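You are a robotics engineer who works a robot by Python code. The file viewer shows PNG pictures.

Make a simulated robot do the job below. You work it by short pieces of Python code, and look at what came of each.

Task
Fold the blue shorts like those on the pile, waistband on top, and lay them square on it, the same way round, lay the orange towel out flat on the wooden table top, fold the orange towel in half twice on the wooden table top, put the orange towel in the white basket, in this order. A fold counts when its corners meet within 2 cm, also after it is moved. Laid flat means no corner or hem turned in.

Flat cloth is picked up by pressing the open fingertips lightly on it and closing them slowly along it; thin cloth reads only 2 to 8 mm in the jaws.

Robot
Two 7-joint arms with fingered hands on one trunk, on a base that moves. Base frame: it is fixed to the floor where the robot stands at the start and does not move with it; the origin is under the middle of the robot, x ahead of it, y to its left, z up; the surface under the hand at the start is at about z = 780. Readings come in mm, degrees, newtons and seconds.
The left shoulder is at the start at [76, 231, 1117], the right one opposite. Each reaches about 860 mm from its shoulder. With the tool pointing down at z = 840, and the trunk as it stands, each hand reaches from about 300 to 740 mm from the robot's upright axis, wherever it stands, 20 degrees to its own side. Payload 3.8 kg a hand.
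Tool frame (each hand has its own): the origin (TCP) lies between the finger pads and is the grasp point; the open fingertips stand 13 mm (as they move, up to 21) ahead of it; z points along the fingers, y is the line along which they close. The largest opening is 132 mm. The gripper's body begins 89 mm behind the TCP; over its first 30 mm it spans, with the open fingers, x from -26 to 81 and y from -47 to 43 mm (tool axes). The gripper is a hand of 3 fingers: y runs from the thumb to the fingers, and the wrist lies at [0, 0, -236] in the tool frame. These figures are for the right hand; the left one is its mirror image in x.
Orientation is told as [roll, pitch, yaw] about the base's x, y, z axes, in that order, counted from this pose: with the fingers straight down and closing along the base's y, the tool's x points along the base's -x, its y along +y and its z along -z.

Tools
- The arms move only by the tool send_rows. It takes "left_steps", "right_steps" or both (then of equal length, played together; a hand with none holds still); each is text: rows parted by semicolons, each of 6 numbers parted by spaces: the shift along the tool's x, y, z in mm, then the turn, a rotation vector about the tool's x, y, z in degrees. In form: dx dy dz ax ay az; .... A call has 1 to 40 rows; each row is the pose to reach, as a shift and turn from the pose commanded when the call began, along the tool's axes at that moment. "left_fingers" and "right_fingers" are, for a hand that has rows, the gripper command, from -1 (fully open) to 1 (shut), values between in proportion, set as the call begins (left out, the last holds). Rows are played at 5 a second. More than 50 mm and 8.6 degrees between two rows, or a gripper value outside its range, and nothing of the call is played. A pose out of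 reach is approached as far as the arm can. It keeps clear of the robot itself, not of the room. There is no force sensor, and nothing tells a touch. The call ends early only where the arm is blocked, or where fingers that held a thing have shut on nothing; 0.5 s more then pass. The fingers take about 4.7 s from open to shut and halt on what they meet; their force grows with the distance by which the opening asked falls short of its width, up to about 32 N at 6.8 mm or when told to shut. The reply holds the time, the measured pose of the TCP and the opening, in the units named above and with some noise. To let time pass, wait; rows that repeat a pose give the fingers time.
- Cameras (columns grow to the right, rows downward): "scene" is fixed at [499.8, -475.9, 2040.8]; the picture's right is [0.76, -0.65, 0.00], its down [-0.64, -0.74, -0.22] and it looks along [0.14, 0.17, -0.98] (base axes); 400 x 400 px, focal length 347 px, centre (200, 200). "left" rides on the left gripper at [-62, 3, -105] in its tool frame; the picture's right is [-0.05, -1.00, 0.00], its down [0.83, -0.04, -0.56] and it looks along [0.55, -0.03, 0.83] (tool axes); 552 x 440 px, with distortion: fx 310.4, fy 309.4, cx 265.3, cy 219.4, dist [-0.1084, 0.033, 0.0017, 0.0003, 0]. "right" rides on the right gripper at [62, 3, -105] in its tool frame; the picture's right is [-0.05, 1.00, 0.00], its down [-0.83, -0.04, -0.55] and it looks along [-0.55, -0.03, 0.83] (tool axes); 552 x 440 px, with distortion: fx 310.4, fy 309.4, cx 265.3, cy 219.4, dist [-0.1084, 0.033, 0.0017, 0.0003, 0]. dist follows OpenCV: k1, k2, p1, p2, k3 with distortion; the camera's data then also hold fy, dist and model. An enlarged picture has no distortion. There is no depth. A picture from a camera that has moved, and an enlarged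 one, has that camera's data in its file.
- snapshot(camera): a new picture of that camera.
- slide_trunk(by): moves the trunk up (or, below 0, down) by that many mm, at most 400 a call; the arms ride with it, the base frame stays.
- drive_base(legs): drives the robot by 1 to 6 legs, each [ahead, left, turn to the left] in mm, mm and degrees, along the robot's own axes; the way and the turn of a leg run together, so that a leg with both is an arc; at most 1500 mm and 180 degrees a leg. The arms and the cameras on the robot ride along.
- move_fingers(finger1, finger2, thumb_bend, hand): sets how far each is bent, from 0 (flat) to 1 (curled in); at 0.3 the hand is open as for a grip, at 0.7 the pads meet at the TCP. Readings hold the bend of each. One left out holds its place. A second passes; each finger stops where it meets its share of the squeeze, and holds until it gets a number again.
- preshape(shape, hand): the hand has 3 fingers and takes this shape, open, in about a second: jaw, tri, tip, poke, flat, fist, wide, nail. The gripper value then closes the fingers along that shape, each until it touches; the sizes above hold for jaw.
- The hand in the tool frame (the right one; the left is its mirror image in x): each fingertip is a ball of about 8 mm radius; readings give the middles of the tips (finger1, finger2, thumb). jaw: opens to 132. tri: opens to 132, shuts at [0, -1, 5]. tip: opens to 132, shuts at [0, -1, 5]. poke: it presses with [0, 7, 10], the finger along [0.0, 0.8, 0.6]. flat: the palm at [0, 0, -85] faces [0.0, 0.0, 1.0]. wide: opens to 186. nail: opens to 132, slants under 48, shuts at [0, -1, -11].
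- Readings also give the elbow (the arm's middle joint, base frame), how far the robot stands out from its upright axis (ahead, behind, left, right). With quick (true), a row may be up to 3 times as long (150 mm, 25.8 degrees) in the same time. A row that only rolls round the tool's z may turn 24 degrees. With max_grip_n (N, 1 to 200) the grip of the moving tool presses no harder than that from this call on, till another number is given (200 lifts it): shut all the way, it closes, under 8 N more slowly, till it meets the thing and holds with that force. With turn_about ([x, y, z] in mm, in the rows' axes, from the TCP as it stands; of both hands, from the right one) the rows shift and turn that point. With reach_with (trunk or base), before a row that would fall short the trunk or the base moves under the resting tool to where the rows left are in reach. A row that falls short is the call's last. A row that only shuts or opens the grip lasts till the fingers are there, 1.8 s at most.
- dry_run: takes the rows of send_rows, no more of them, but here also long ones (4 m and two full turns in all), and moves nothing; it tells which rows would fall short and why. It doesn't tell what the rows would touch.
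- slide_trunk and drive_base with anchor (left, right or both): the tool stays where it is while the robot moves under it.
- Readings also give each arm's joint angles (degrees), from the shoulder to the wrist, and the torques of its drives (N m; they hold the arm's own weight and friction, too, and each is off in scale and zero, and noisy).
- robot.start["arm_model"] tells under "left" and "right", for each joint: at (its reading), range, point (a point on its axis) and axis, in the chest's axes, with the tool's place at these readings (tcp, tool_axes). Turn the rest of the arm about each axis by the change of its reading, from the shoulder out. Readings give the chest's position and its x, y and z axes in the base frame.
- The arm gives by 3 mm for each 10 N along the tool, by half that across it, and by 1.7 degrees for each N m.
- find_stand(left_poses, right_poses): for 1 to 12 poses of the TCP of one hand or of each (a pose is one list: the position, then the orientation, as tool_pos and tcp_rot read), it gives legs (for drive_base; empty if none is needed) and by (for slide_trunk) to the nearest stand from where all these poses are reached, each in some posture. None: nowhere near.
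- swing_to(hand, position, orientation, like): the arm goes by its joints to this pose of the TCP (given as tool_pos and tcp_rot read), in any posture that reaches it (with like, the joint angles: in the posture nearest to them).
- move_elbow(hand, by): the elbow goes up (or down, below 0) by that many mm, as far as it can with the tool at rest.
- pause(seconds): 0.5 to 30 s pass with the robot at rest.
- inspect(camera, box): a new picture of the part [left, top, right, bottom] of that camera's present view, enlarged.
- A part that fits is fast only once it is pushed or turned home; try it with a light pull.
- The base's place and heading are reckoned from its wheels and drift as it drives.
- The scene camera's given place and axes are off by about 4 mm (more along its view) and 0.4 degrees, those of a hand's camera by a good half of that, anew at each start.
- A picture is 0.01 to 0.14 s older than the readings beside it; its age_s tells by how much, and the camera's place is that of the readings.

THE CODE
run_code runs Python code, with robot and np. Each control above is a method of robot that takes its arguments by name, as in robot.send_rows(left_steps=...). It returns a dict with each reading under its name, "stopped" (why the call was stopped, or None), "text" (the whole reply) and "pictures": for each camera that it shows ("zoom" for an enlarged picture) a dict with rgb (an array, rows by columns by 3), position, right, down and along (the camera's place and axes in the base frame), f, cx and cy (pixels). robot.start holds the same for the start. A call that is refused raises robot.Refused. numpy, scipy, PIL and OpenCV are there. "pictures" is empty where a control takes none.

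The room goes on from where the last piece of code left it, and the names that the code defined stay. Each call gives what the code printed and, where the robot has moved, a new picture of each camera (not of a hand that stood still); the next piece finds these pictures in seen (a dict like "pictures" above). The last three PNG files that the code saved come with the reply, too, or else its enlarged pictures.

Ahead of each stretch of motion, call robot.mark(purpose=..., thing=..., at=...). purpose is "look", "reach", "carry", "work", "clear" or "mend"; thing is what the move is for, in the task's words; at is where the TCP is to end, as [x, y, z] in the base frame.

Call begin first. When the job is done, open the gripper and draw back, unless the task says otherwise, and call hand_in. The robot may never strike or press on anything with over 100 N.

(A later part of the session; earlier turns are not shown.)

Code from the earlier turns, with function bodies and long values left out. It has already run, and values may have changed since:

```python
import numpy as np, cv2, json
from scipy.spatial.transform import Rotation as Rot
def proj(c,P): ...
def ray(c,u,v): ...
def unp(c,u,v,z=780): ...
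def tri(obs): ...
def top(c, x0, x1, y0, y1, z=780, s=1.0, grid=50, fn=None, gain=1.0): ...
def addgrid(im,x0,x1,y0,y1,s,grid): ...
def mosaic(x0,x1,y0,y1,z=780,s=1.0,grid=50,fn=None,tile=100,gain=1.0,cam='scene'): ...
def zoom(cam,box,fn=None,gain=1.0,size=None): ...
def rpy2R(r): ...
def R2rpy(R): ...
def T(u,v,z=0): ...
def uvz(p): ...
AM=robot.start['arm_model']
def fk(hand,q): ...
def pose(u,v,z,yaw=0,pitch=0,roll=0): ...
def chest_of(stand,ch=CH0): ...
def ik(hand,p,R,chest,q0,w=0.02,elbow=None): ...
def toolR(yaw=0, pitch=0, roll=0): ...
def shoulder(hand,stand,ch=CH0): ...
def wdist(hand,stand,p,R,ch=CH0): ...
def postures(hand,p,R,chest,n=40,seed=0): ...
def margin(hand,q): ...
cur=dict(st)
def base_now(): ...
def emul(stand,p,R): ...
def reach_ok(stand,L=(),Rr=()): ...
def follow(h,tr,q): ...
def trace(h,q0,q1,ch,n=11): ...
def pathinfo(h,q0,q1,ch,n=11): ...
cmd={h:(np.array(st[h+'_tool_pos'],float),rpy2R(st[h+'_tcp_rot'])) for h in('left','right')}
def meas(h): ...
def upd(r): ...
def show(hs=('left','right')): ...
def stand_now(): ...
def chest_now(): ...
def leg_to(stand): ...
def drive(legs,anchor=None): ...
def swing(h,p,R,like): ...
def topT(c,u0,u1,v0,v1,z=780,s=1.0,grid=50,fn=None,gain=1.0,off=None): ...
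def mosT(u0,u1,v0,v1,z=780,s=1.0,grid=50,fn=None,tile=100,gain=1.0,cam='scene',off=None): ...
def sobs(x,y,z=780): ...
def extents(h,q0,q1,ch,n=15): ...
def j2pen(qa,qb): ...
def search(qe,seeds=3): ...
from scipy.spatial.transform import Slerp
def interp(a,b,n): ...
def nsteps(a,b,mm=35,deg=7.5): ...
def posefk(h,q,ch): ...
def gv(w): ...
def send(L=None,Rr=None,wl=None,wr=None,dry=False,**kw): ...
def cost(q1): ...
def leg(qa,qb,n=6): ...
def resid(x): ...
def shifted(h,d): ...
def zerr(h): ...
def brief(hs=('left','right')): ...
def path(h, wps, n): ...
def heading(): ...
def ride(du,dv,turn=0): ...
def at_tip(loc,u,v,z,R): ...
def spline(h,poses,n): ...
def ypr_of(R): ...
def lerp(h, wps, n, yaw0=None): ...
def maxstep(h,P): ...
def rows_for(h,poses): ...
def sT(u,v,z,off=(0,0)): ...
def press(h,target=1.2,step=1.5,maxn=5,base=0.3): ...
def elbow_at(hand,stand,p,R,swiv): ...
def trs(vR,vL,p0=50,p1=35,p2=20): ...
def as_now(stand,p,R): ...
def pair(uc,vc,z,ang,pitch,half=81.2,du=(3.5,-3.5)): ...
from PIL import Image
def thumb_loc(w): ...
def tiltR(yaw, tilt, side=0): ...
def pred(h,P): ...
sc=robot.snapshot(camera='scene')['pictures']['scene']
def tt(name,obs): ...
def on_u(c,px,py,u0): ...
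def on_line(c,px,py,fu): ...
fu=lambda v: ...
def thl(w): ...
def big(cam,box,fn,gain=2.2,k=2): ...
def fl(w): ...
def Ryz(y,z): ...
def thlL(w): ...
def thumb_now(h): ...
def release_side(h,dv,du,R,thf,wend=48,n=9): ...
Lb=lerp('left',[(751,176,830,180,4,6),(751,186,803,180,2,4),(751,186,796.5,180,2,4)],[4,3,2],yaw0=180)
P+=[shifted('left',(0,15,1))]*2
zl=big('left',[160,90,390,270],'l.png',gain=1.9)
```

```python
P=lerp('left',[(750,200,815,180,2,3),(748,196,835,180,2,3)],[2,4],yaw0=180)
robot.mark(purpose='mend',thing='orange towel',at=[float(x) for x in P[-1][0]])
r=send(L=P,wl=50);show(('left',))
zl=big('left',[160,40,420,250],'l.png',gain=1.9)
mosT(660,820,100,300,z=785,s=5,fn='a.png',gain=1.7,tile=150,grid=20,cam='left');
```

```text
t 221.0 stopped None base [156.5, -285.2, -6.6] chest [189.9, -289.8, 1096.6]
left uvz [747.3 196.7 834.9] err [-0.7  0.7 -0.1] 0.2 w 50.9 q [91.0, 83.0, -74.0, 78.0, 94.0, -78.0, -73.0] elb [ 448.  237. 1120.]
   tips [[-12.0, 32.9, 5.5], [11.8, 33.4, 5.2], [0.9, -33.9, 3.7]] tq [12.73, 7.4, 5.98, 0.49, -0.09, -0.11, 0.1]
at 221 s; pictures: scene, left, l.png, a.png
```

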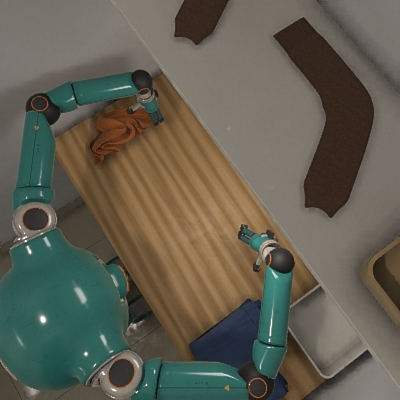

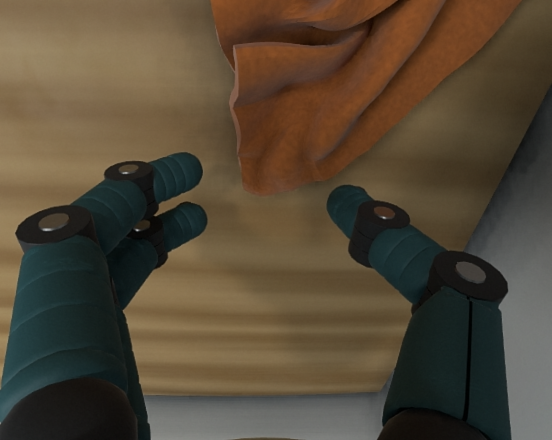

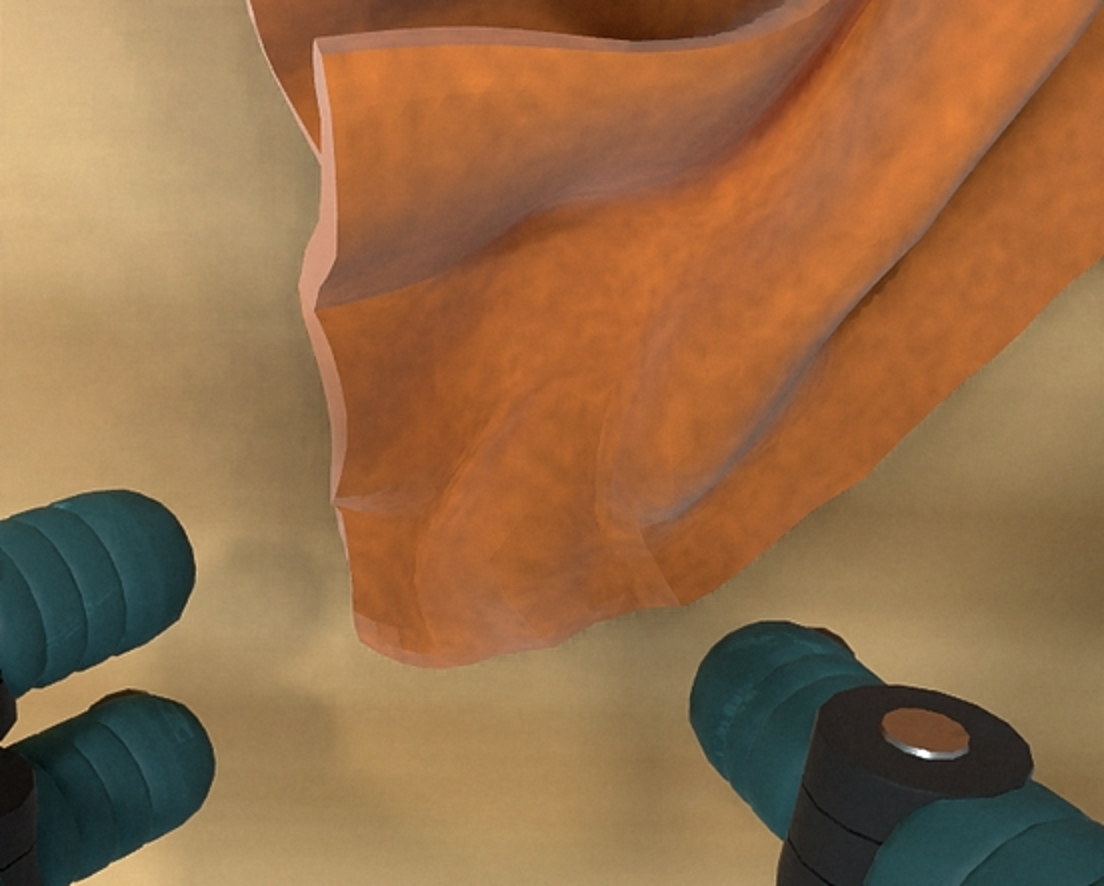

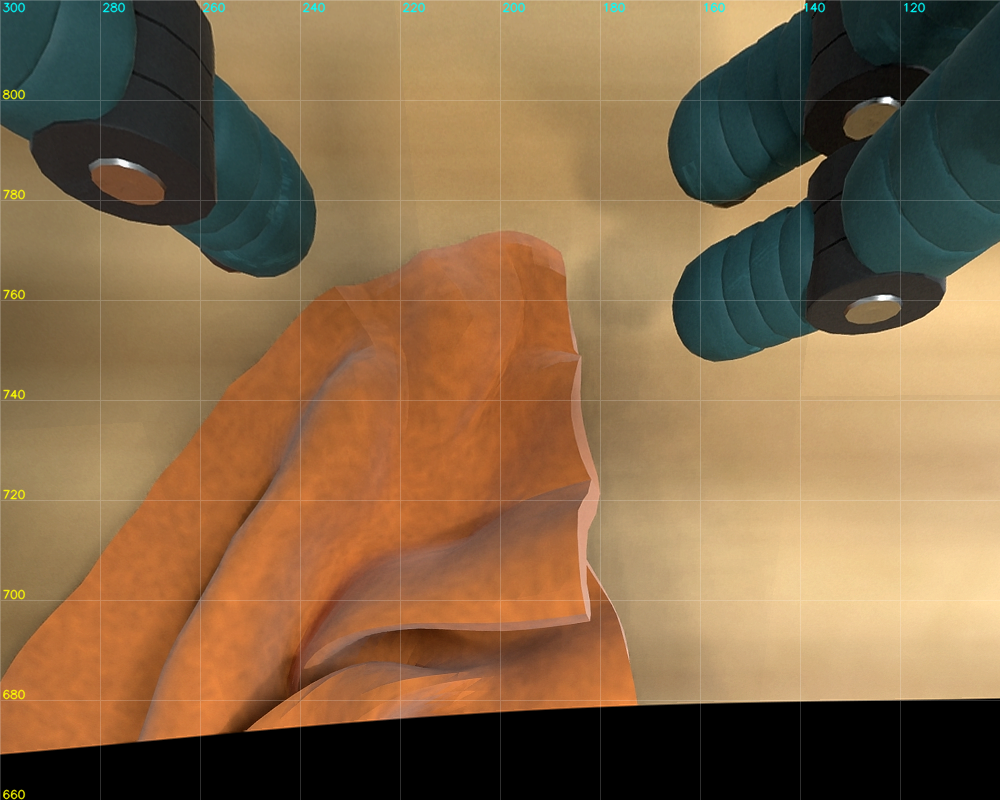

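```python
P=lerp('left',[(745,199,803,180,0.5,2),(745,199,794.5,180,0.5,2)],[3,2],yaw0=180)
robot.mark(purpose='reach',thing='orange towel',at=[float(x) for x in P[-1][0]])
r=send(L=P);show(('left',))
press('left',1.2,base=0.0)
show(('left',))
zl=big('left',[160,90,390,270],'l.png',gain=1.9)
```

```text
t 222.3 stopped None base [156.5, -285.2, -6.6] chest [190.2, -290.0, 1094.1]
left uvz [745.2 199.4 794. ] err [ 0.2  0.4 -0.5] 0.2 w 50.9 q [90.0, 81.0, -78.0, 75.0, 96.0, -74.0, -75.0] elb [ 456.  233. 1106.]
   tips [[-12.0, 32.9, 5.5], [11.8, 33.4, 5.2], [0.9, -33.9, 3.7]] tq [12.85, 7.84, 6.11, 0.98, -0.14, 0.01, 0.08]
left z 793.0 err 0.6 [12.44, 6.63, 5.4, 0.47]
left z 792.2 err 1.0 [11.55, 6.1, 5.44, 0.25]
left z 791.4 err 1.3 [10.67, 5.6, 5.35, 0.01]
t 223.6 stopped None base [156.6, -285.2, -6.6] chest [189.9, -290.1, 1094.2]
left uvz [745.2 199.6 792.7] err [0.2 0.6 1.3] 0.2 w 50.5 q [90.0, 81.0, -78.0, 75.0, 96.0, -74.0, -75.0] elb [ 456.  233. 1105.]
   tips [[-12.0, 32.9, 5.5], [11.8, 33.4, 5.2], [0.9, -33.9, 3.7]] tq [10.67, 5.6, 5.35, 0.01, 0.08, 0.27, 0.01]
at 224 s; pictures: scene, left, l.png
```

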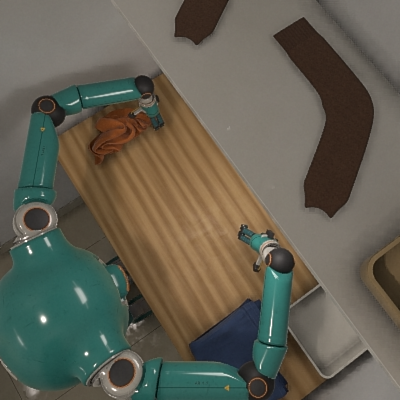

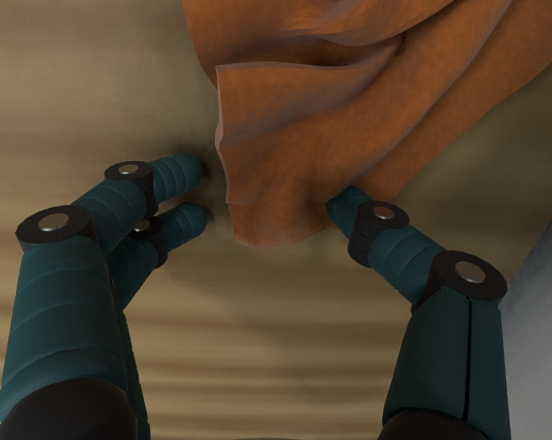

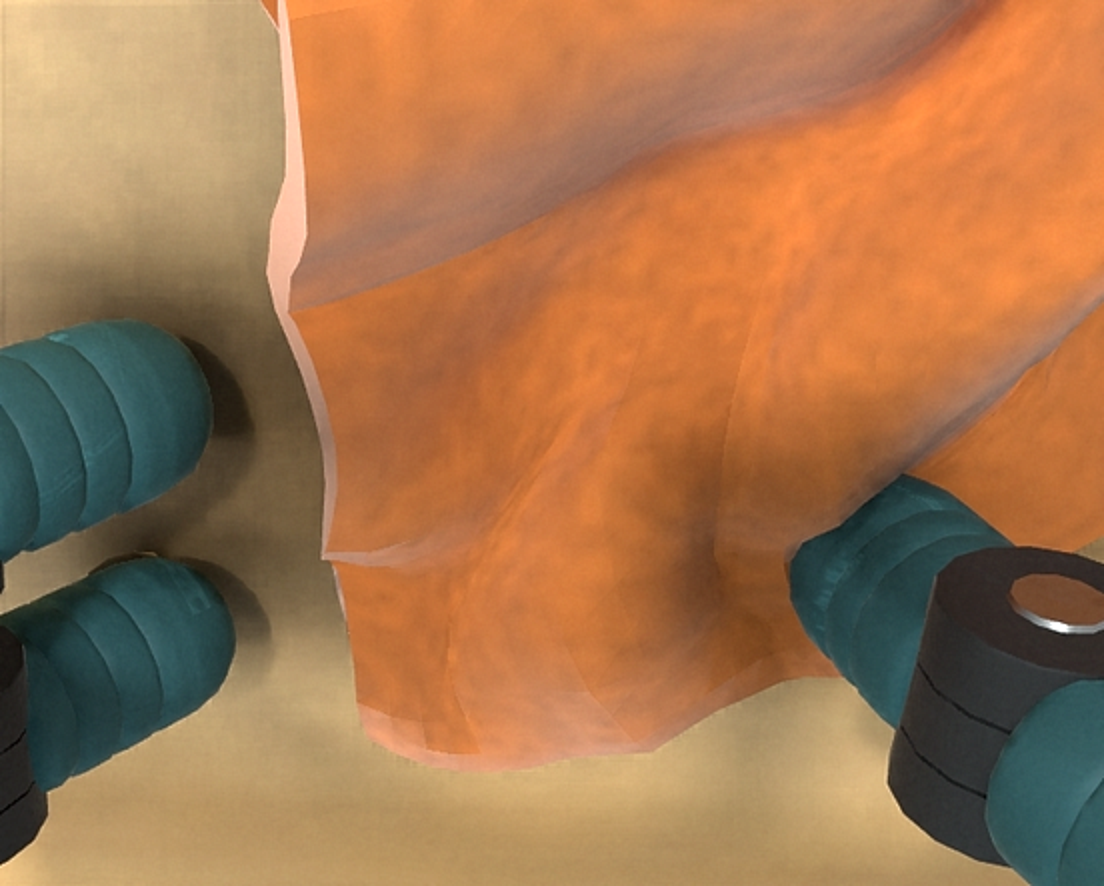

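```python
P=[shifted('left',(0,min(15,1.7*i),0 if i<9 else 0.7*(i-8))) for i in range(1,13)]
P+=[shifted('left',(0,15,6)),shifted('left',(-2,14,20)),shifted('left',(-5,12,45))]
robot.mark(purpose='reach',thing='orange towel',at=[float(x) for x in P[-1][0]])
r=send(L=P,wl=0);show(('left',))
zl=big('left',[160,90,390,270],'l.png',gain=1.9)
```

```text
t 227.1 stopped None base [156.5, -285.2, -6.6] chest [190.1, -290.0, 1094.1]
left uvz [739.9 211.4 836.2] err [-0.1  0.4 -0.2] 0.3 w 1.7 q [92.0, 84.0, -75.0, 76.0, 97.0, -79.0, -77.0] elb [ 444.  240. 1122.]
   tips [[-11.6, 1.7, 6.9], [12.2, 4.0, 6.7], [0.0, -16.1, 4.2]] tq [12.79, 6.78, 6.7, 0.48, 0.02, -0.1, -0.02]
at 227 s; pictures: scene, left, l.png
```

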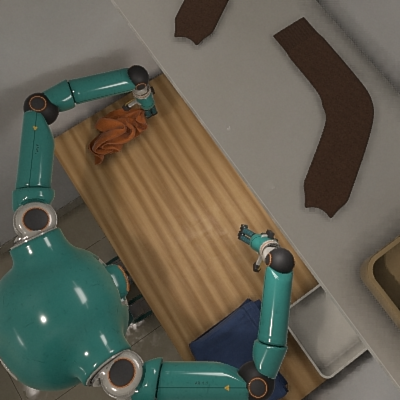

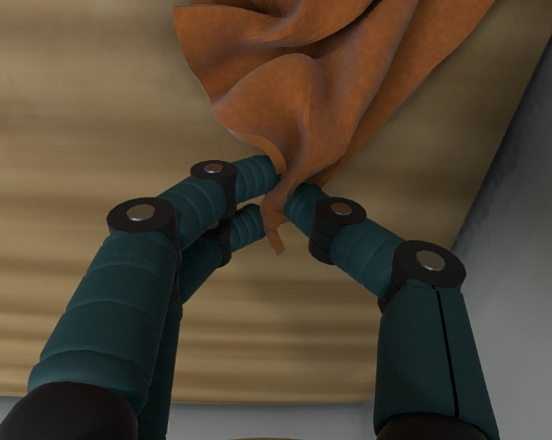

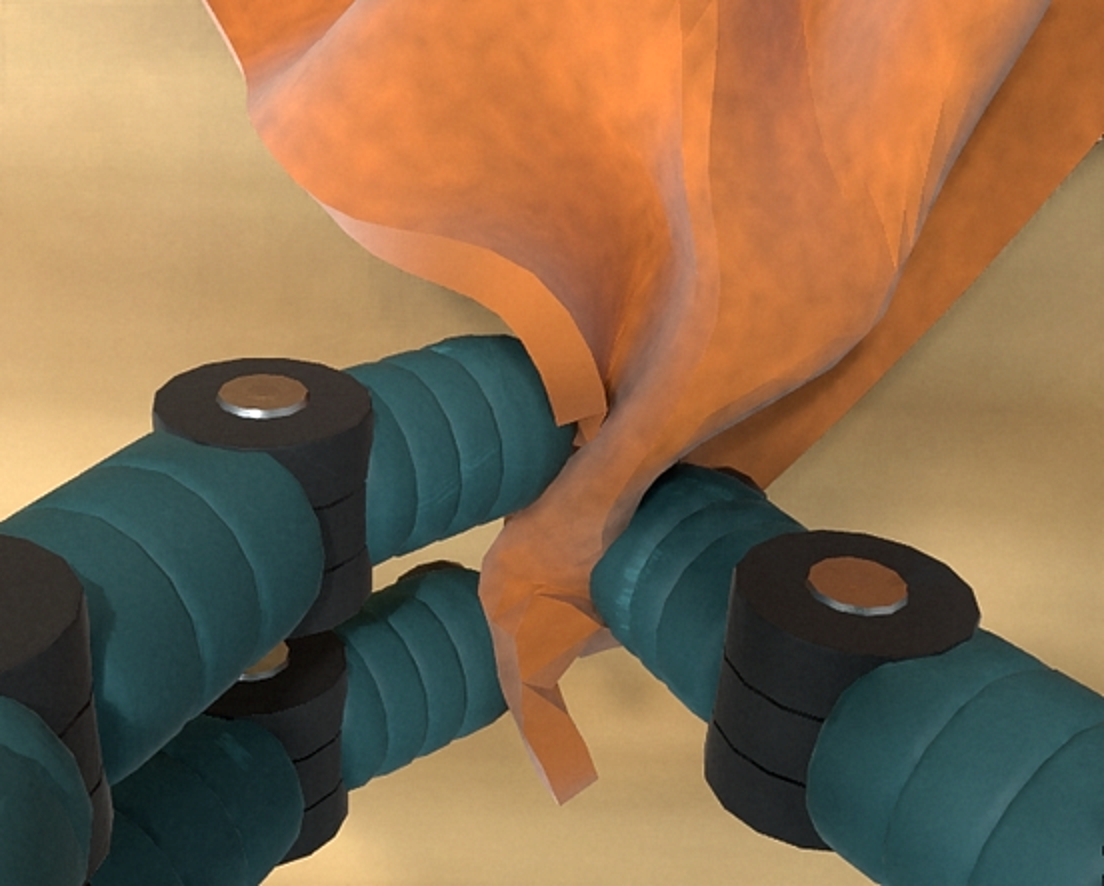

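```python
print(np.round(ypr_of(cmd['right'][1]),1))
Lb=lerp('left',[(700,170,980,180,20,0),(640,50,1170,180,50,-4),(600,-120,1350,180,72,-8)],[5,7,10],yaw0=180)
Rb=lerp('right',[(700,-430,1020,-20,12,45),(600,-450,1130,-90,0,72)],[11,11],yaw0=43)
print(maxstep('left',Lb),maxstep('right',Rb))
pred('left',Lb);pred('right',Rb)
for p,R in Lb[::3]: print('wrist',uvz(p-236*R[:,2]).round())
send(L=Lb,Rr=Rb,dry=True);
```

```text
[42.   7.6 25.5]
(np.float64(35.1), np.float64(4.8)) (np.float64(14.2), np.float64(7.5))
left [732. 206. 866.] [ 93.  90. -74.  83.  97. -78. -74.] 0.0 elb [ 422.  251. 1138.]
left [708. 181. 952.] [ 97. 103. -69. 102.  97. -74. -66.] 0.0 elb [ 358.  270. 1177.]
left [ 682.  142. 1037.] [103. 113. -63. 116.  98. -71. -57.] 0.0 elb [ 301.  275. 1201.]
left [ 654.   87. 1121.] [110. 118. -54. 128.  97. -71. -44.] 0.0 elb [ 270.  274. 1208.]
left [ 634.   33. 1192.] [117. 113. -45. 133.  94. -79. -31.] 0.0 elb [ 296.  272. 1211.]
left [ 619.  -18. 1253.] [127.  99. -39. 134.  89. -92. -19.] 0.0 elb [ 362.  253. 1226.]
left [ 607.  -69. 1306.] [ 139.   85.  -41.  131.   83. -104.  -10.] 0.0 elb [ 420.  208. 1262.]
left [ 600. -120. 1350.] [ 147.   72.  -45.  126.   78. -110.   -6.] 0.0 elb [ 450.  153. 1301.]
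left [ 600. -120. 1350.] [ 147.   72.  -45.  126.   78. -110.   -6.] 0.0 elb [ 450.  153. 1301.]
right [ 777. -398.  925.] [100.  67. -65.  92. 104. -68. -79.] 0.0 elb [ 521. -704. 1113.]
right [ 755. -409.  953.] [ 99.  74. -62.  99. 108. -64. -61.] 0.0 elb [ 493. -734. 1124.]
right [ 732. -419.  981.] [ 98.  81. -60. 105. 115. -60. -46.] 0.0 elb [ 463. -758. 1137.]
right [ 708. -428. 1010.] [ 96.  88. -59. 109. 123. -56. -32.] 0.0 elb [ 432. -777. 1149.]
right [ 683. -435. 1040.] [ 95.  95. -58. 112. 134. -53. -19.] 0.0 elb [ 400. -791. 1162.]
right [ 657. -441. 1069.] [ 94. 100. -57. 114. 148. -53.  -9.] 0.0 elb [ 371. -800. 1173.]
right [ 629. -446. 1099.] [ 80. 103. -43. 113. 161. -56.   3.] 0.1 elb [ 351. -806. 1172.]
right [ 600. -450. 1130.] [ 48.  95.  -3. 111. 161. -64.  29.] 0.0 elb [ 350. -816. 1118.]
right [ 600. -450. 1130.] [ 48.  95.  -3. 111. 161. -64.  29.] 0.0 elb [ 350. -816. 1118.]
wrist [ 715.  199. 1101.]
wrist [ 643.  179. 1179.]
wrist [ 568.  146. 1244.]
wrist [ 494.   96. 1295.]
wrist [ 446.   44. 1333.]
wrist [ 413.   -7. 1366.]
wrist [ 389.  -58. 1395.]
wrist [ 376. -110. 1422.]
every row is in reach
left fingertips at the last pose, as now bent (base frame): [[584.0, -191.0, 1337.0], [591.0, -190.0, 1360.0], [588.0, -172.0, 1346.0]]
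right fingertips at the last pose, as now bent (base frame): [[578.0, -510.0, 1140.0], [577.0, -517.0, 1117.0], [512.0, -507.0, 1129.0]]
at 227 s; pictures: scene
```

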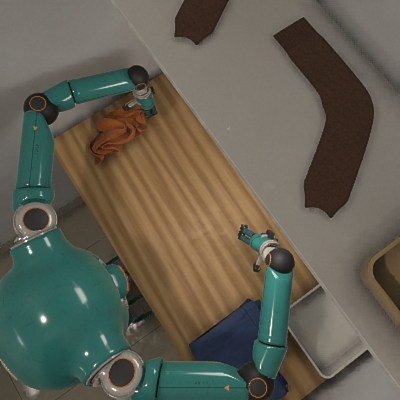

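```python
Lb=lerp('left',[(728,140,940,180,12,0),(685,10,1130,180,42,-4),(610,-130,1350,180,70,-8)],[4,7,9],yaw0=180)
Rb=lerp('right',[(700,-440,990,70,8,45),(610,-470,1060,90,5,62)],[10,10],yaw0=43)
print(maxstep('left',Lb),maxstep('right',Rb))
pred('left',Lb);pred('right',Rb)
for p,R in Lb[::3]: print('wrist',uvz(p-236*R[:,2]).round())
r=send(L=Lb,Rr=Rb,dry=True)
if 'every row is in reach' in r['text']:
    robot.mark(purpose='carry',thing='orange towel',at=[float(x) for x in Lb[-1][0]])
    r=send(L=Lb,Rr=Rb,wr=120);show()
```

```text
(np.float64(34.2), np.float64(4.7)) (np.float64(12.4), np.float64(3.5))
left [738. 193. 862.] [ 94.  87. -74.  82.  96. -80. -73.] 0.0 elb [ 434.  245. 1134.]
left [728. 140. 940.] [100.  94. -69.  98.  96. -80. -61.] 0.0 elb [ 403.  256. 1164.]
left [ 712.   84. 1022.] [106. 100. -63. 113.  94. -78. -48.] 0.0 elb [ 375.  262. 1187.]
left [ 692.   27. 1104.] [113. 101. -56. 124.  91. -80. -34.] 0.0 elb [ 366.  260. 1202.]
left [ 670.  -23. 1181.] [123.  95. -51. 129.  88. -87. -22.] 0.0 elb [ 389.  245. 1219.]
left [ 646.  -71. 1255.] [135.  86. -48. 129.  84. -97. -13.] 0.0 elb [ 424.  212. 1250.]
left [ 619. -116. 1327.] [ 146.   75.  -49.  125.   80. -106.   -7.] 0.0 elb [ 446.  165. 1293.]
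left [ 610. -130. 1350.] [ 150.   72.  -50.  123.   79. -108.   -6.] 0.0 elb [ 449.  147. 1308.]
right [ 776. -399.  923.] [ 99.  66. -64.  91. 105. -69. -88.] 0.0 elb [ 520. -705. 1109.]
right [ 751. -414.  946.] [ 95.  73. -59.  97. 111. -66. -99.] 0.0 elb [ 491. -736. 1111.]
right [ 726. -428.  968.] [  90.   80.  -53.  102.  118.  -63. -110.] 0.0 elb [ 461. -762. 1115.]
right [ 700. -440.  990.] [  84.   86.  -48.  107.  126.  -60. -121.] 0.0 elb [ 429. -782. 1121.]
right [ 674. -450. 1011.] [  78.   93.  -43.  110.  135.  -57. -133.] 0.0 elb [ 396. -798. 1132.]
right [ 647. -460. 1033.] [  72.   99.  -39.  113.  147.  -56. -147.] 0.0 elb [ 363. -807. 1150.]
right [ 619. -468. 1053.] [  63.  107.  -33.  115.  161.  -55. -162.] 0.0 elb [ 331. -810. 1175.]
right [ 610. -470. 1060.] [  36.  105.   -4.  114.  161.  -57. -162.] 0.1 elb [ 323. -814. 1163.]
wrist [ 725.  187. 1098.]
wrist [ 679.  140. 1171.]
wrist [ 615.   90. 1236.]
wrist [ 546.   39. 1289.]
wrist [ 492.  -10. 1335.]
wrist [ 444.  -58. 1377.]
wrist [ 401. -104. 1417.]
every row is in reach
left fingertips at the last pose, as now bent (base frame): [[592.0, -202.0, 1337.0], [600.0, -202.0, 1359.0], [597.0, -183.0, 1346.0]]
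right fingertips at the last pose, as now bent (base frame): [[522.0, -531.0, 1046.0], [523.0, -519.0, 1067.0], [587.0, -538.0, 1060.0]]
t 231.7 stopped None base [156.5, -285.2, -6.6] chest [190.0, -290.0, 1095.6]
left uvz [ 609.5 -130.2 1349.7] err [-0.5 -0.2 -0.3] 0.2 w 1.7 q [149.0, 71.0, -49.0, 123.0, 79.0, -108.0, -6.0] elb [ 450.  147. 1309.]
   tips [[-11.6, 1.7, 6.9], [12.2, 4.0, 6.7], [0.0, -16.1, 4.2]] tq [8.79, -0.95, 2.9, -2.38, -1.18, 0.32, 0.1]
right uvz [ 610.1 -469.5 1059.9] err [ 0.1  0.5 -0.1] 0.1 w 119.0 q [41.0, 107.0, -11.0, 115.0, 164.0, -56.0, -165.0] elb [ 323. -811. 1176.]
   tips [[12.5, 67.7, 4.5], [-11.6, 68.0, 4.5], [0.3, -69.3, 3.7]] tq [8.08, 8.01, 5.44, -1.89, 0.5, 0.23, 0.03]
at 232 s; pictures: scene, right, left
```

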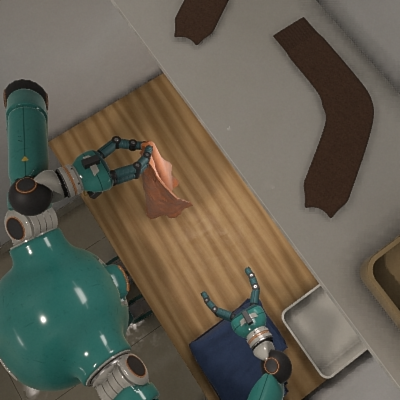

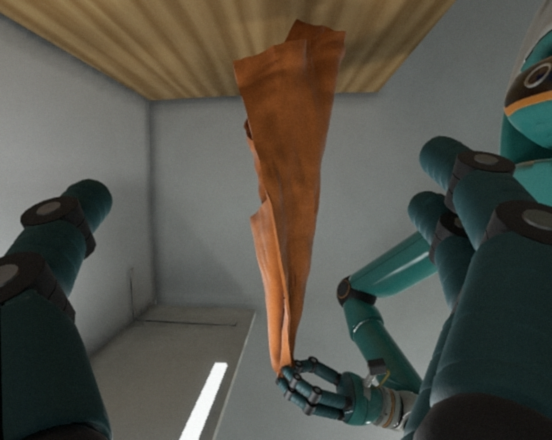

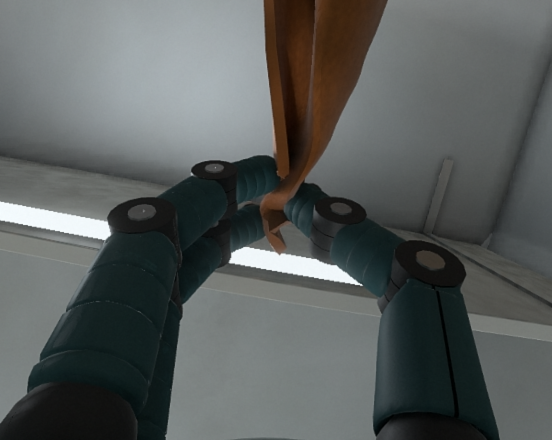

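```python
def rot_save(z,fn,gain,k=2,rot=180):
    im=Image.fromarray(np.clip(z['rgb']*float(gain),0,255).astype(np.uint8));im=im.resize((int(im.width*k),int(im.height*k)),Image.BICUBIC)
    if rot: im=im.rotate(rot)
    im.save(fn)
zr1=zoom('right',[190,5,400,175]);rot_save(zr1,'r1.png',1.6)
zr2=zoom('right',[170,160,380,390]);rot_save(zr2,'r2.png',1.6)
zs=big('scene',[125,135,215,225],'s.png',gain=1.6,k=2.5)
```

```text
at 235 s; pictures: r1.png, r2.png, s.png
```

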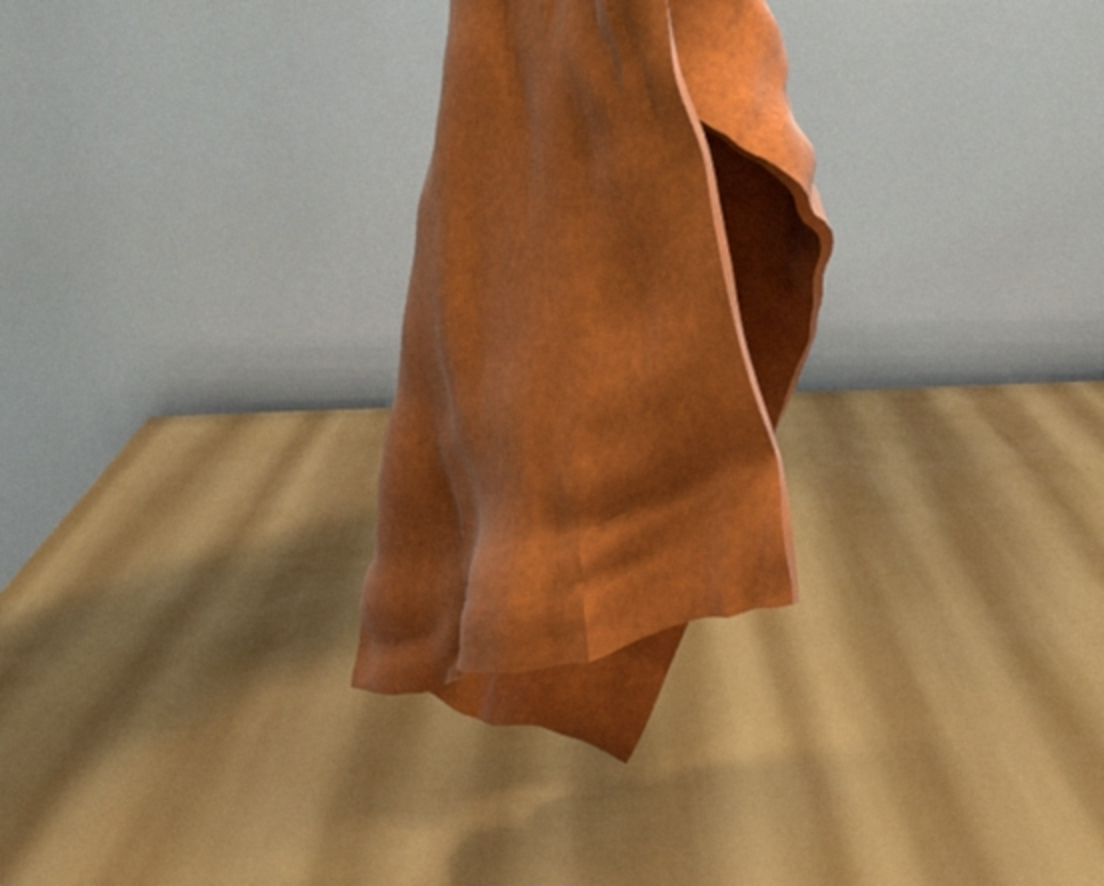

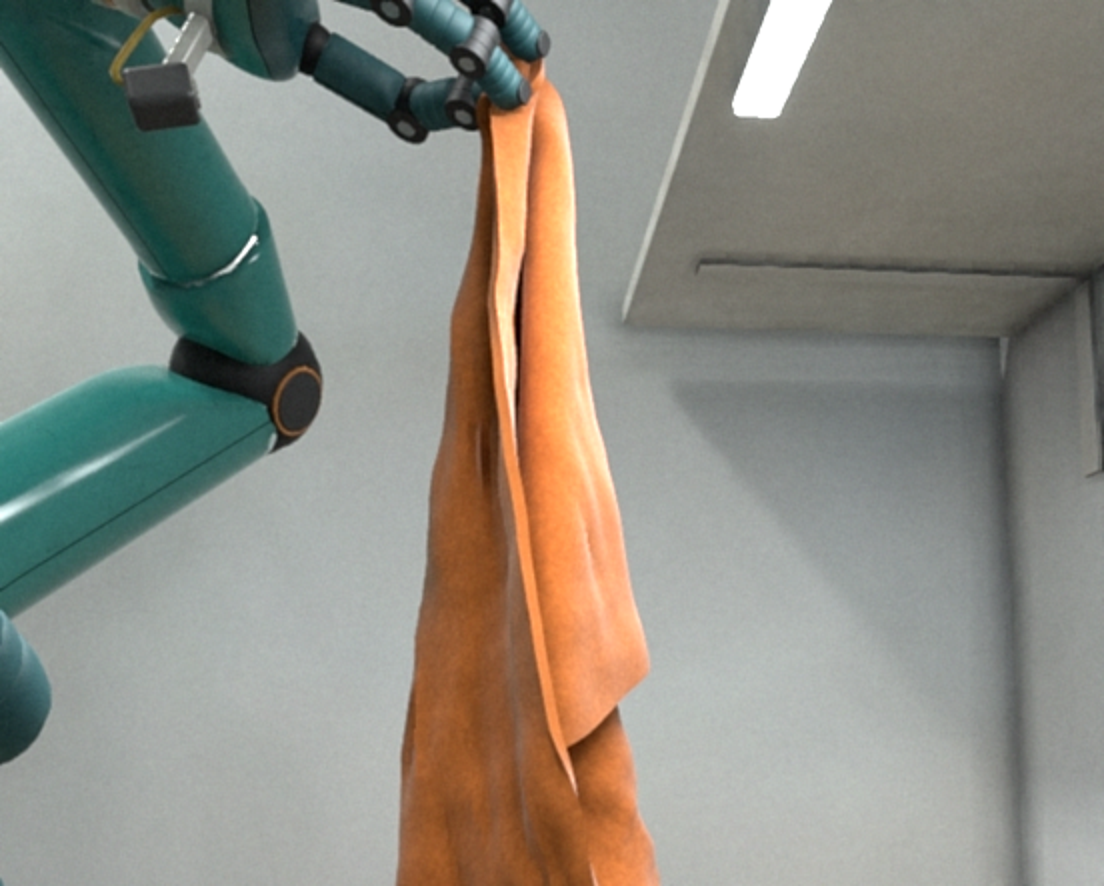

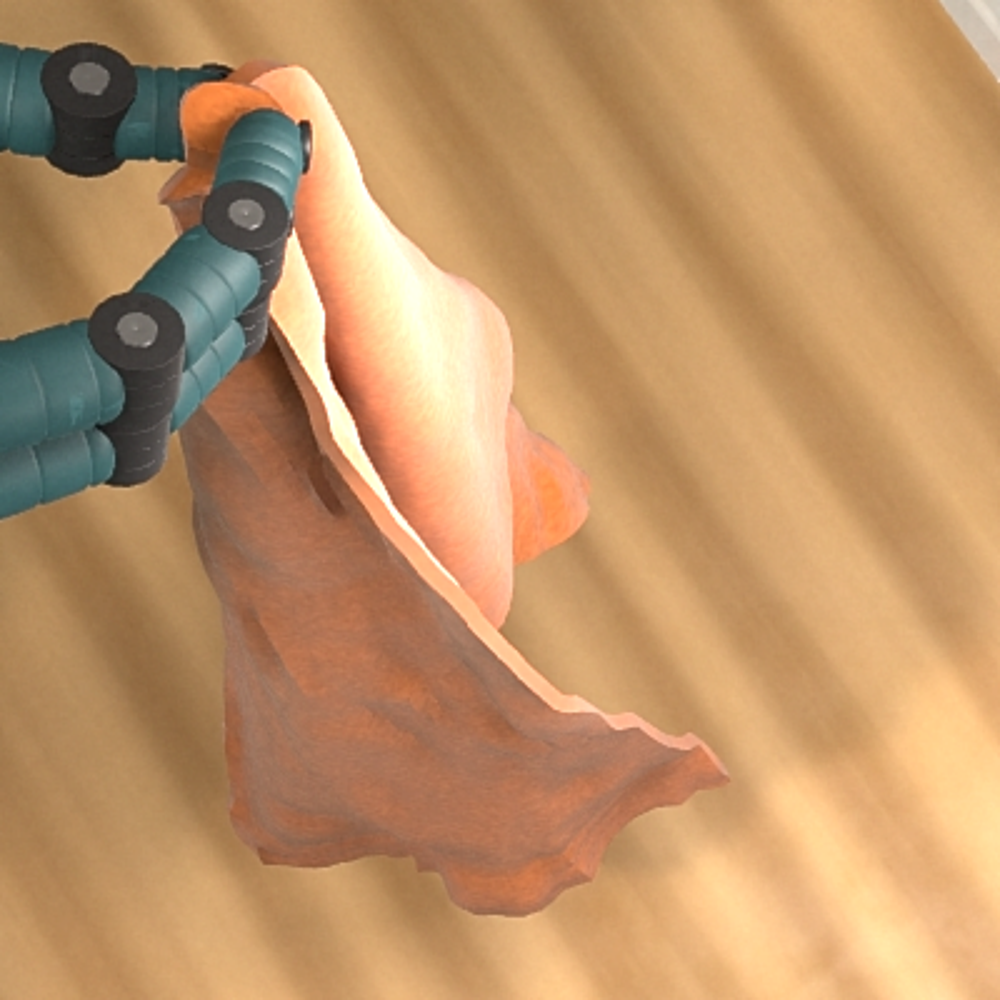

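```python
def rp(z,x,y,k=2): return (z,(z['rgb'].shape[1]*k-x)/k,(z['rgb'].shape[0]*k-y)/k)
# scene offset from the left fingertips
p,R=meas('left')
for t in cur['left_fingertips']:
    P=p+R@np.array(t);print(uvz(P).round(1),(proj(zs,P)*2.5).round(),((np.array([552,443])-proj(zr2,P))*2).round())
def sz(z,x,y,off,k=2.5):
    c=dict(z);c['position']=z['position']+T(off[0],off[1]);return (c,x/k,y/k)
off=(5,8)
C=tt('corner',[rp(zr1,797,603),sz(zs,728,778,off)])
tt('edge up',[rp(zr1,778,450),sz(zs,570,705,off)])
tt('bottom kink',[rp(zr1,590,660),sz(zs,592,880,off)])
tt('bottom 2',[rp(zr1,458,678),sz(zs,450,900,off)])
tt('bottom far',[rp(zr1,352,686),sz(zs,262,860,off)])
print(np.linalg.norm(C-uvz(p)))
```

```text
[ 612.  -133.8 1336.8] [272. 178.] [508. 100.]
[ 619.9 -132.9 1359.3] [289. 109.] [527.  52.]
[ 613.3 -114.5 1346. ] [218.  79.] [510. 106.]
corner [ 665.2 -186.1  879.8] [2.5 2.5]
edge up [ 651.  -147.3  905.6] [12.7 12.7]
bottom kink [ 612.2 -187.4  869.2] [3.9 3.9]
bottom 2 [ 575.1 -165.4  856.2] [1.6 1.6]
bottom far [ 537.  -115.4  832. ] [2.2 2.2]
476.5003383052587
at 235 s; pictures: none, as the robot has not moved
```

```python
def Rzx(z,x):
    z=T(*z);z=z/np.linalg.norm(z);x=T(*x);x=x-z*(x@z);x/=np.linalg.norm(x);return np.c_[x,np.cross(z,x),z]
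def RZ(a): return Rot.from_euler('z',a,degrees=True).as_matrix()
def ease(n): 
    t=np.arange(1,n+1)/n;return t*t*(3-2*t)*0.6+0.4*t
def rolled(h,p1,R1,roll,n,via=None):
    p0,R0=cmd[h];R1u=R1@RZ(-roll);sl=Slerp([0,1],Rot.from_matrix([R0,R1u]));out=[]
    for s in ease(n):
        p=p0+(p1-p0)*s if via is None else (1-s)**2*p0+2*s*(1-s)*via+s*s*p1
        out.append((p,sl(s).as_matrix()@RZ(roll*s)))
    return out
Lb=rolled('left',T(560,-150,1375),RZ(-28)@cmd['left'][1],0,14)
Rg=Rzx((-0.72,0.64,-0.24),(0,0,1))
pg=T(583,-225,912)-110*Rg[:,2]
Rb=rolled('right',pg,Rg,180,16,via=T(680,-400,1010))
print(uvz(pg).round(),maxstep('left',Lb),maxstep('right',Rb))
pred('left',Lb);pred('right',Rb)
print(AM['right']['range'])
send(L=Lb,Rr=Rb,dry=True);
```

```text
[ 663. -296.  939.] (np.float64(5.5), np.float64(2.6)) (np.float64(17.8), np.float64(13.9))
left [ 608. -131. 1351.] [ 149.   72.  -49.  123.   79. -107.   -6.] 0.0 elb [ 449.  150. 1308.]
left [ 602. -133. 1354.] [ 148.   73.  -47.  123.   81. -105.   -8.] 0.0 elb [ 445.  157. 1304.]
left [ 594. -136. 1358.] [ 147.   75.  -44.  124.   84. -102.  -11.] 0.0 elb [ 440.  166. 1299.]
left [ 585. -140. 1362.] [146.  77. -41. 123.  87. -98. -15.] 0.0 elb [ 436.  175. 1293.]
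left [ 576. -144. 1367.] [144.  79. -38. 123.  90. -94. -19.] 0.0 elb [ 431.  184. 1286.]
left [ 568. -147. 1371.] [142.  80. -36. 122.  93. -91. -23.] 0.0 elb [ 428.  191. 1280.]
left [ 562. -149. 1374.] [141.  81. -34. 121.  96. -89. -25.] 0.0 elb [ 426.  195. 1276.]
left [ 560. -150. 1375.] [141.  81. -33. 121.  96. -88. -26.] 0.0 elb [ 426.  196. 1275.]
right [ 614. -466. 1057.] [  48.  102.  -15.  113.  158.  -58. -156.] 0.0 elb [ 336. -815. 1151.]
right [ 627. -451. 1047.] [  60.   93.  -25.  109.  153.  -64. -135.] 0.0 elb [ 375. -808. 1114.]
right [ 641. -431. 1032.] [  71.   84.  -35.  102.  151.  -70. -114.] 0.0 elb [ 418. -790. 1089.]
right [ 653. -405. 1014.] [ 79.  76. -45.  94. 152. -76. -92.] 0.0 elb [ 461. -761. 1075.]
right [ 662. -377.  995.] [ 86.  67. -55.  84. 154. -82. -69.] 0.0 elb [ 501. -724. 1066.]
right [ 666. -349.  975.] [ 92.  59. -63.  74. 156. -89. -49.] 0.0 elb [ 534. -682. 1062.]
right [ 666. -322.  957.] [ 96.  51. -70.  65. 159. -94. -31.] 0.0 elb [ 558. -639. 1058.]
right [ 664. -302.  943.] [ 98.  44. -75.  57. 161. -99. -18.] 0.0 elb [ 572. -601. 1054.]
right [ 663. -296.  939.] [  99.   42.  -76.   54.  161. -101.  -14.] 0.0 elb [ 576. -588. 1051.]
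[[-66.0, 170.0], [-23.0, 147.0], [-147.0, 147.0], [2.0, 144.0], [-164.0, 164.0], [-115.0, 115.0], [-172.0, 172.0]]
every row is in reach
left fingertips at the last pose, as now bent (base frame): [[538.0, -216.0, 1362.0], [546.0, -220.0, 1384.0], [551.0, -201.0, 1371.0]]
right fingertips at the last pose, as now bent (base frame): [[671.0, -318.0, 949.0], [674.0, -322.0, 926.0], [571.0, -412.0, 938.0]]
at 237 s; pictures: scene
```

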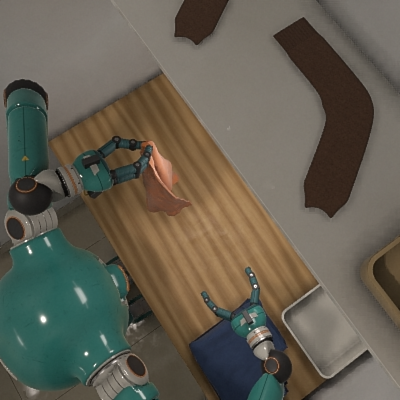

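```python
robot.mark(purpose='reach',thing='orange towel',at=[float(x) for x in pg])
r=send(L=Lb,Rr=Rb,wr=70,quick=True);show()
import time
time.sleep(1.5)
zr1=big('right',[130,0,420,230],'r1.png',gain=1.6)
uv=proj(sc,T(585,-225,900));print(uv)
zs=big('scene',[uv[0]-45,uv[1]-45,uv[0]+45,uv[1]+45],'s.png',gain=1.6,k=2.5)
```

```text
t 241.2 stopped None base [156.5, -285.2, -6.6] chest [190.2, -289.8, 1095.4]
left uvz [ 559.  -149.6 1374.6] err [-1.   0.4 -0.4] 0.1 w 1.8 q [141.0, 82.0, -34.0, 121.0, 97.0, -88.0, -26.0] elb [ 424.  197. 1275.]
   tips [[-11.8, 2.6, 6.5], [12.7, 5.5, 5.9], [-0.2, -15.3, 2.7]] tq [7.11, -2.2, 2.28, -2.31, -0.93, 0.64, 0.04]
right uvz [ 662.4 -295.2  938.9] err [-0.4  0.7  0.3] 0.4 w 70.4 q [93.0, 40.0, -61.0, 55.0, 150.0, -103.0, -7.0] elb [ 570. -588. 1022.]
   tips [[12.1, 43.6, 5.1], [-11.9, 43.6, 4.5], [0.5, -44.7, 4.8]] tq [20.35, 3.92, 4.89, 0.97, 0.61, 0.12, -0.04]
[176.09756608 224.15421327]
at 243 s; pictures: scene, right, left, r1.png, s.png
```

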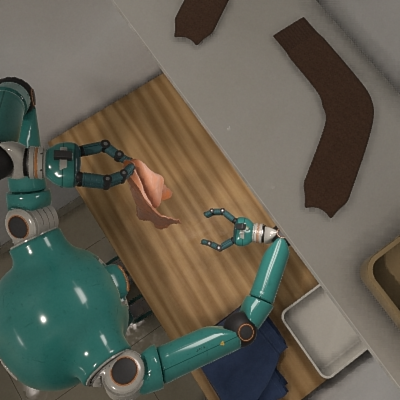

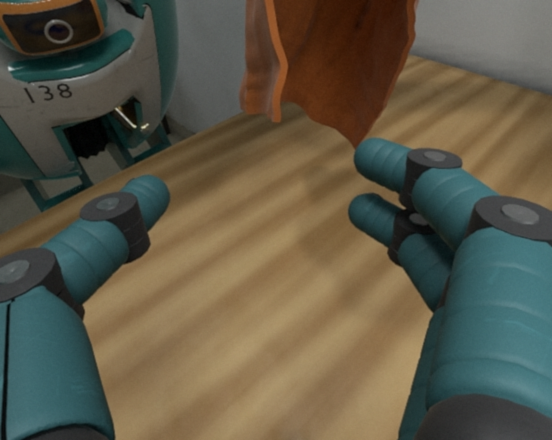

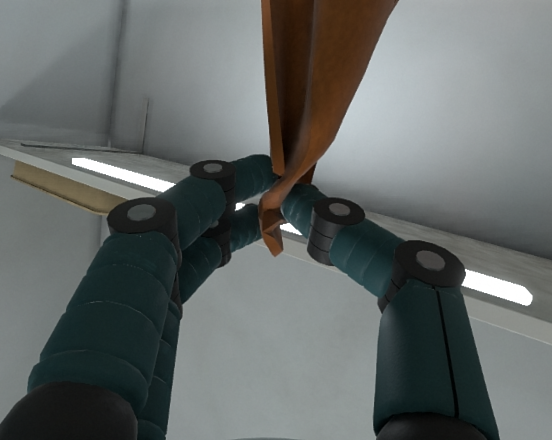

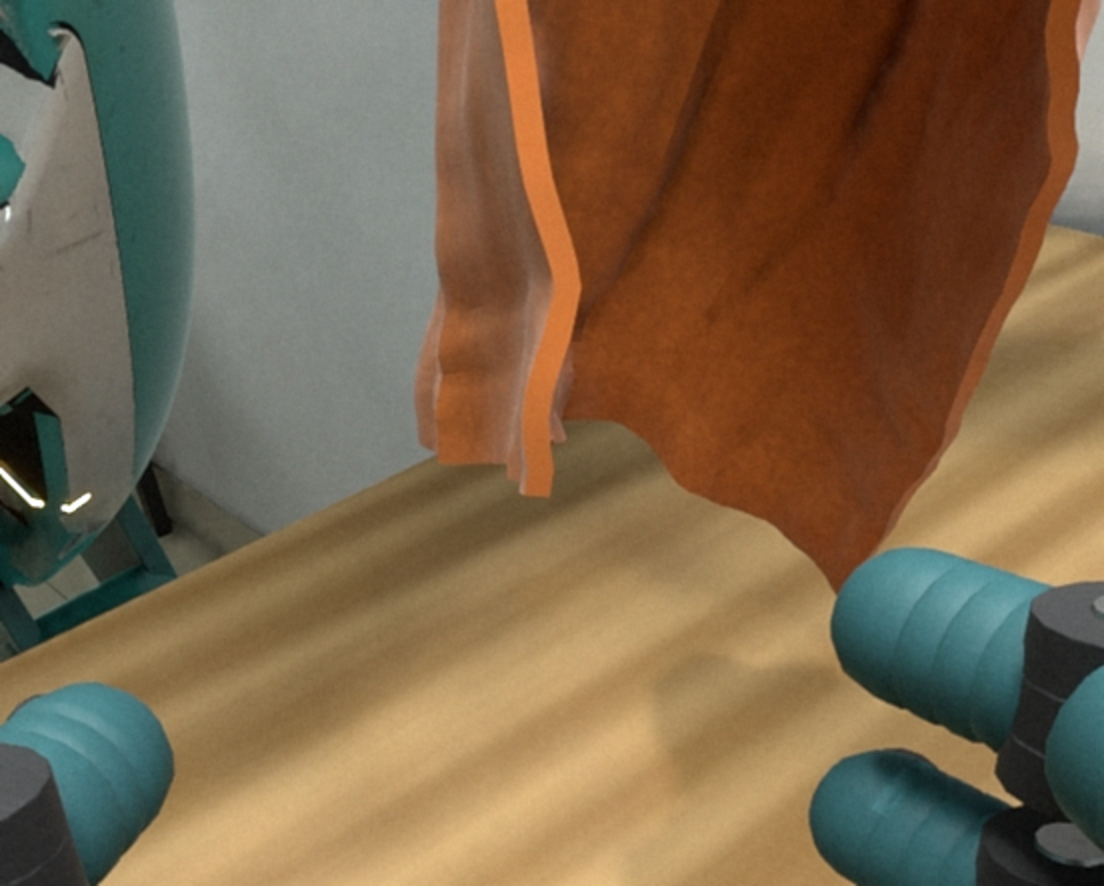

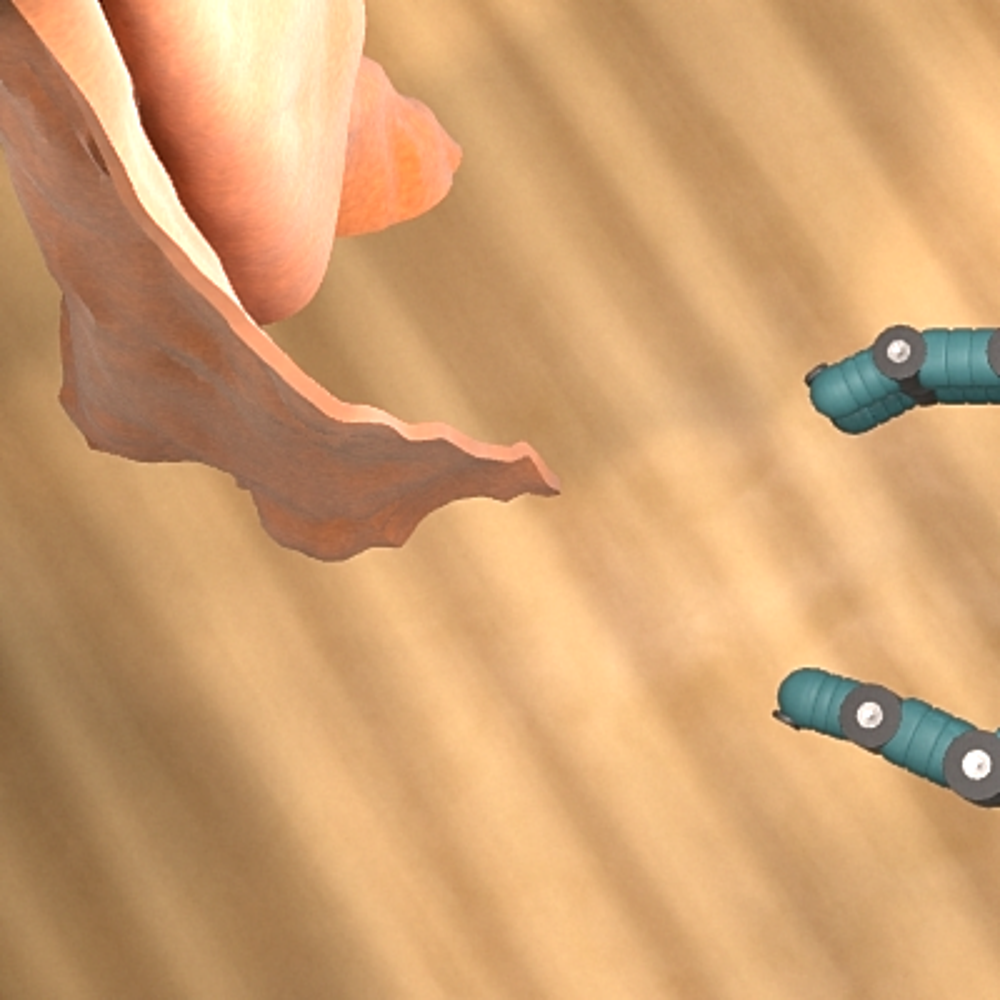

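```python
def scene_off(h,z,obs,k=2.5):
    p,R=meas(h);o=[]
    for idx,(x,y) in obs.items():
        P=p+R@np.array(cur[h+'_fingertips'][idx]);Q=unp(z,x/k,y/k,P[2]);o.append(uvz(P)-uvz(Q))
    print('off',np.round(o,1).tolist());return np.mean(o,0)[:2]
offR=scene_off('right',zs,{2:(803,697),0:(838,394)})
C=tt('corner',[(zr1,536/2,495/2),sz(zs,556,490,offR)])
tt('edge up',[(zr1,567/2,288/2),sz(zs,522,450,offR)])
tt('kink',[(zr1,440/2,462/2),sz(zs,402,545,offR)])
tt('first',[(zr1,510/2,478/2),sz(zs,505,500,offR)])
def orange(rgb):
    a=rgb.astype(float);return (a[...,0]>1.55*a[...,1])&(a[...,0]>2.0*a[...,2])&(a[...,0]>35)
for i in range(5):
    c=robot.snapshot(camera='right')['pictures']['right'];m=orange(c['rgb']);print([int(np.where(m[y,230:300])[0].min())+230 for y in (40,80,100)],end=' ');time.sleep(0.3)
```

```text
off [[5.1, 1.6, 0.0], [4.9, 4.4, 0.0]]
corner [ 603.3 -233.8  925.2] [1.7 1.7]
edge up [ 600.5 -223.4  955.4] [1.4 1.4]
kink [ 557.5 -219.3  908.5] [1.7 1.7]
first [ 589.5 -227.3  920.4] [1.9 1.9]
[260, 247, 245] [259, 247, 245] [271, 247, 245] [261, 247, 245] [259, 247, 245]
at 243 s; pictures: none, as the robot has not moved
```

```python
pg=T(586,-229,941)
p0=cmd['right'][0]
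Rb=[(p0+(pg-p0)*s,Rg) for s in (0.3,0.62,0.87,1.0)]+[(pg,Rg)]*10
robot.mark(purpose='reach',thing='orange towel',at=[float(x) for x in pg])
r=send(Rr=Rb,wr=0);show(('right',))
zr1=big('right',[150,60,400,260],'r1.png',gain=1.6)
zs=big('scene',[uv[0]-45,uv[1]-45,uv[0]+45,uv[1]+45],'s.png',gain=1.6,k=2.5)
```

```text
t 246.1 stopped None base [156.5, -285.2, -6.6] chest [190.1, -289.7, 1095.6]
right uvz [ 586.3 -228.4  941.1] err [0.3 0.6 0.1] 0.3 w 0.0 q [86.0, 40.0, -54.0, 79.0, 144.0, -86.0, 5.0] elb [ 556. -602.  989.]
   tips [[12.0, 9.4, 6.3], [-12.2, 6.7, 7.3], [0.1, -6.7, 4.8]] tq [18.56, 3.77, 5.21, 1.67, 0.65, 0.18, 0.02]
at 247 s; pictures: scene, right, r1.png, s.png
```

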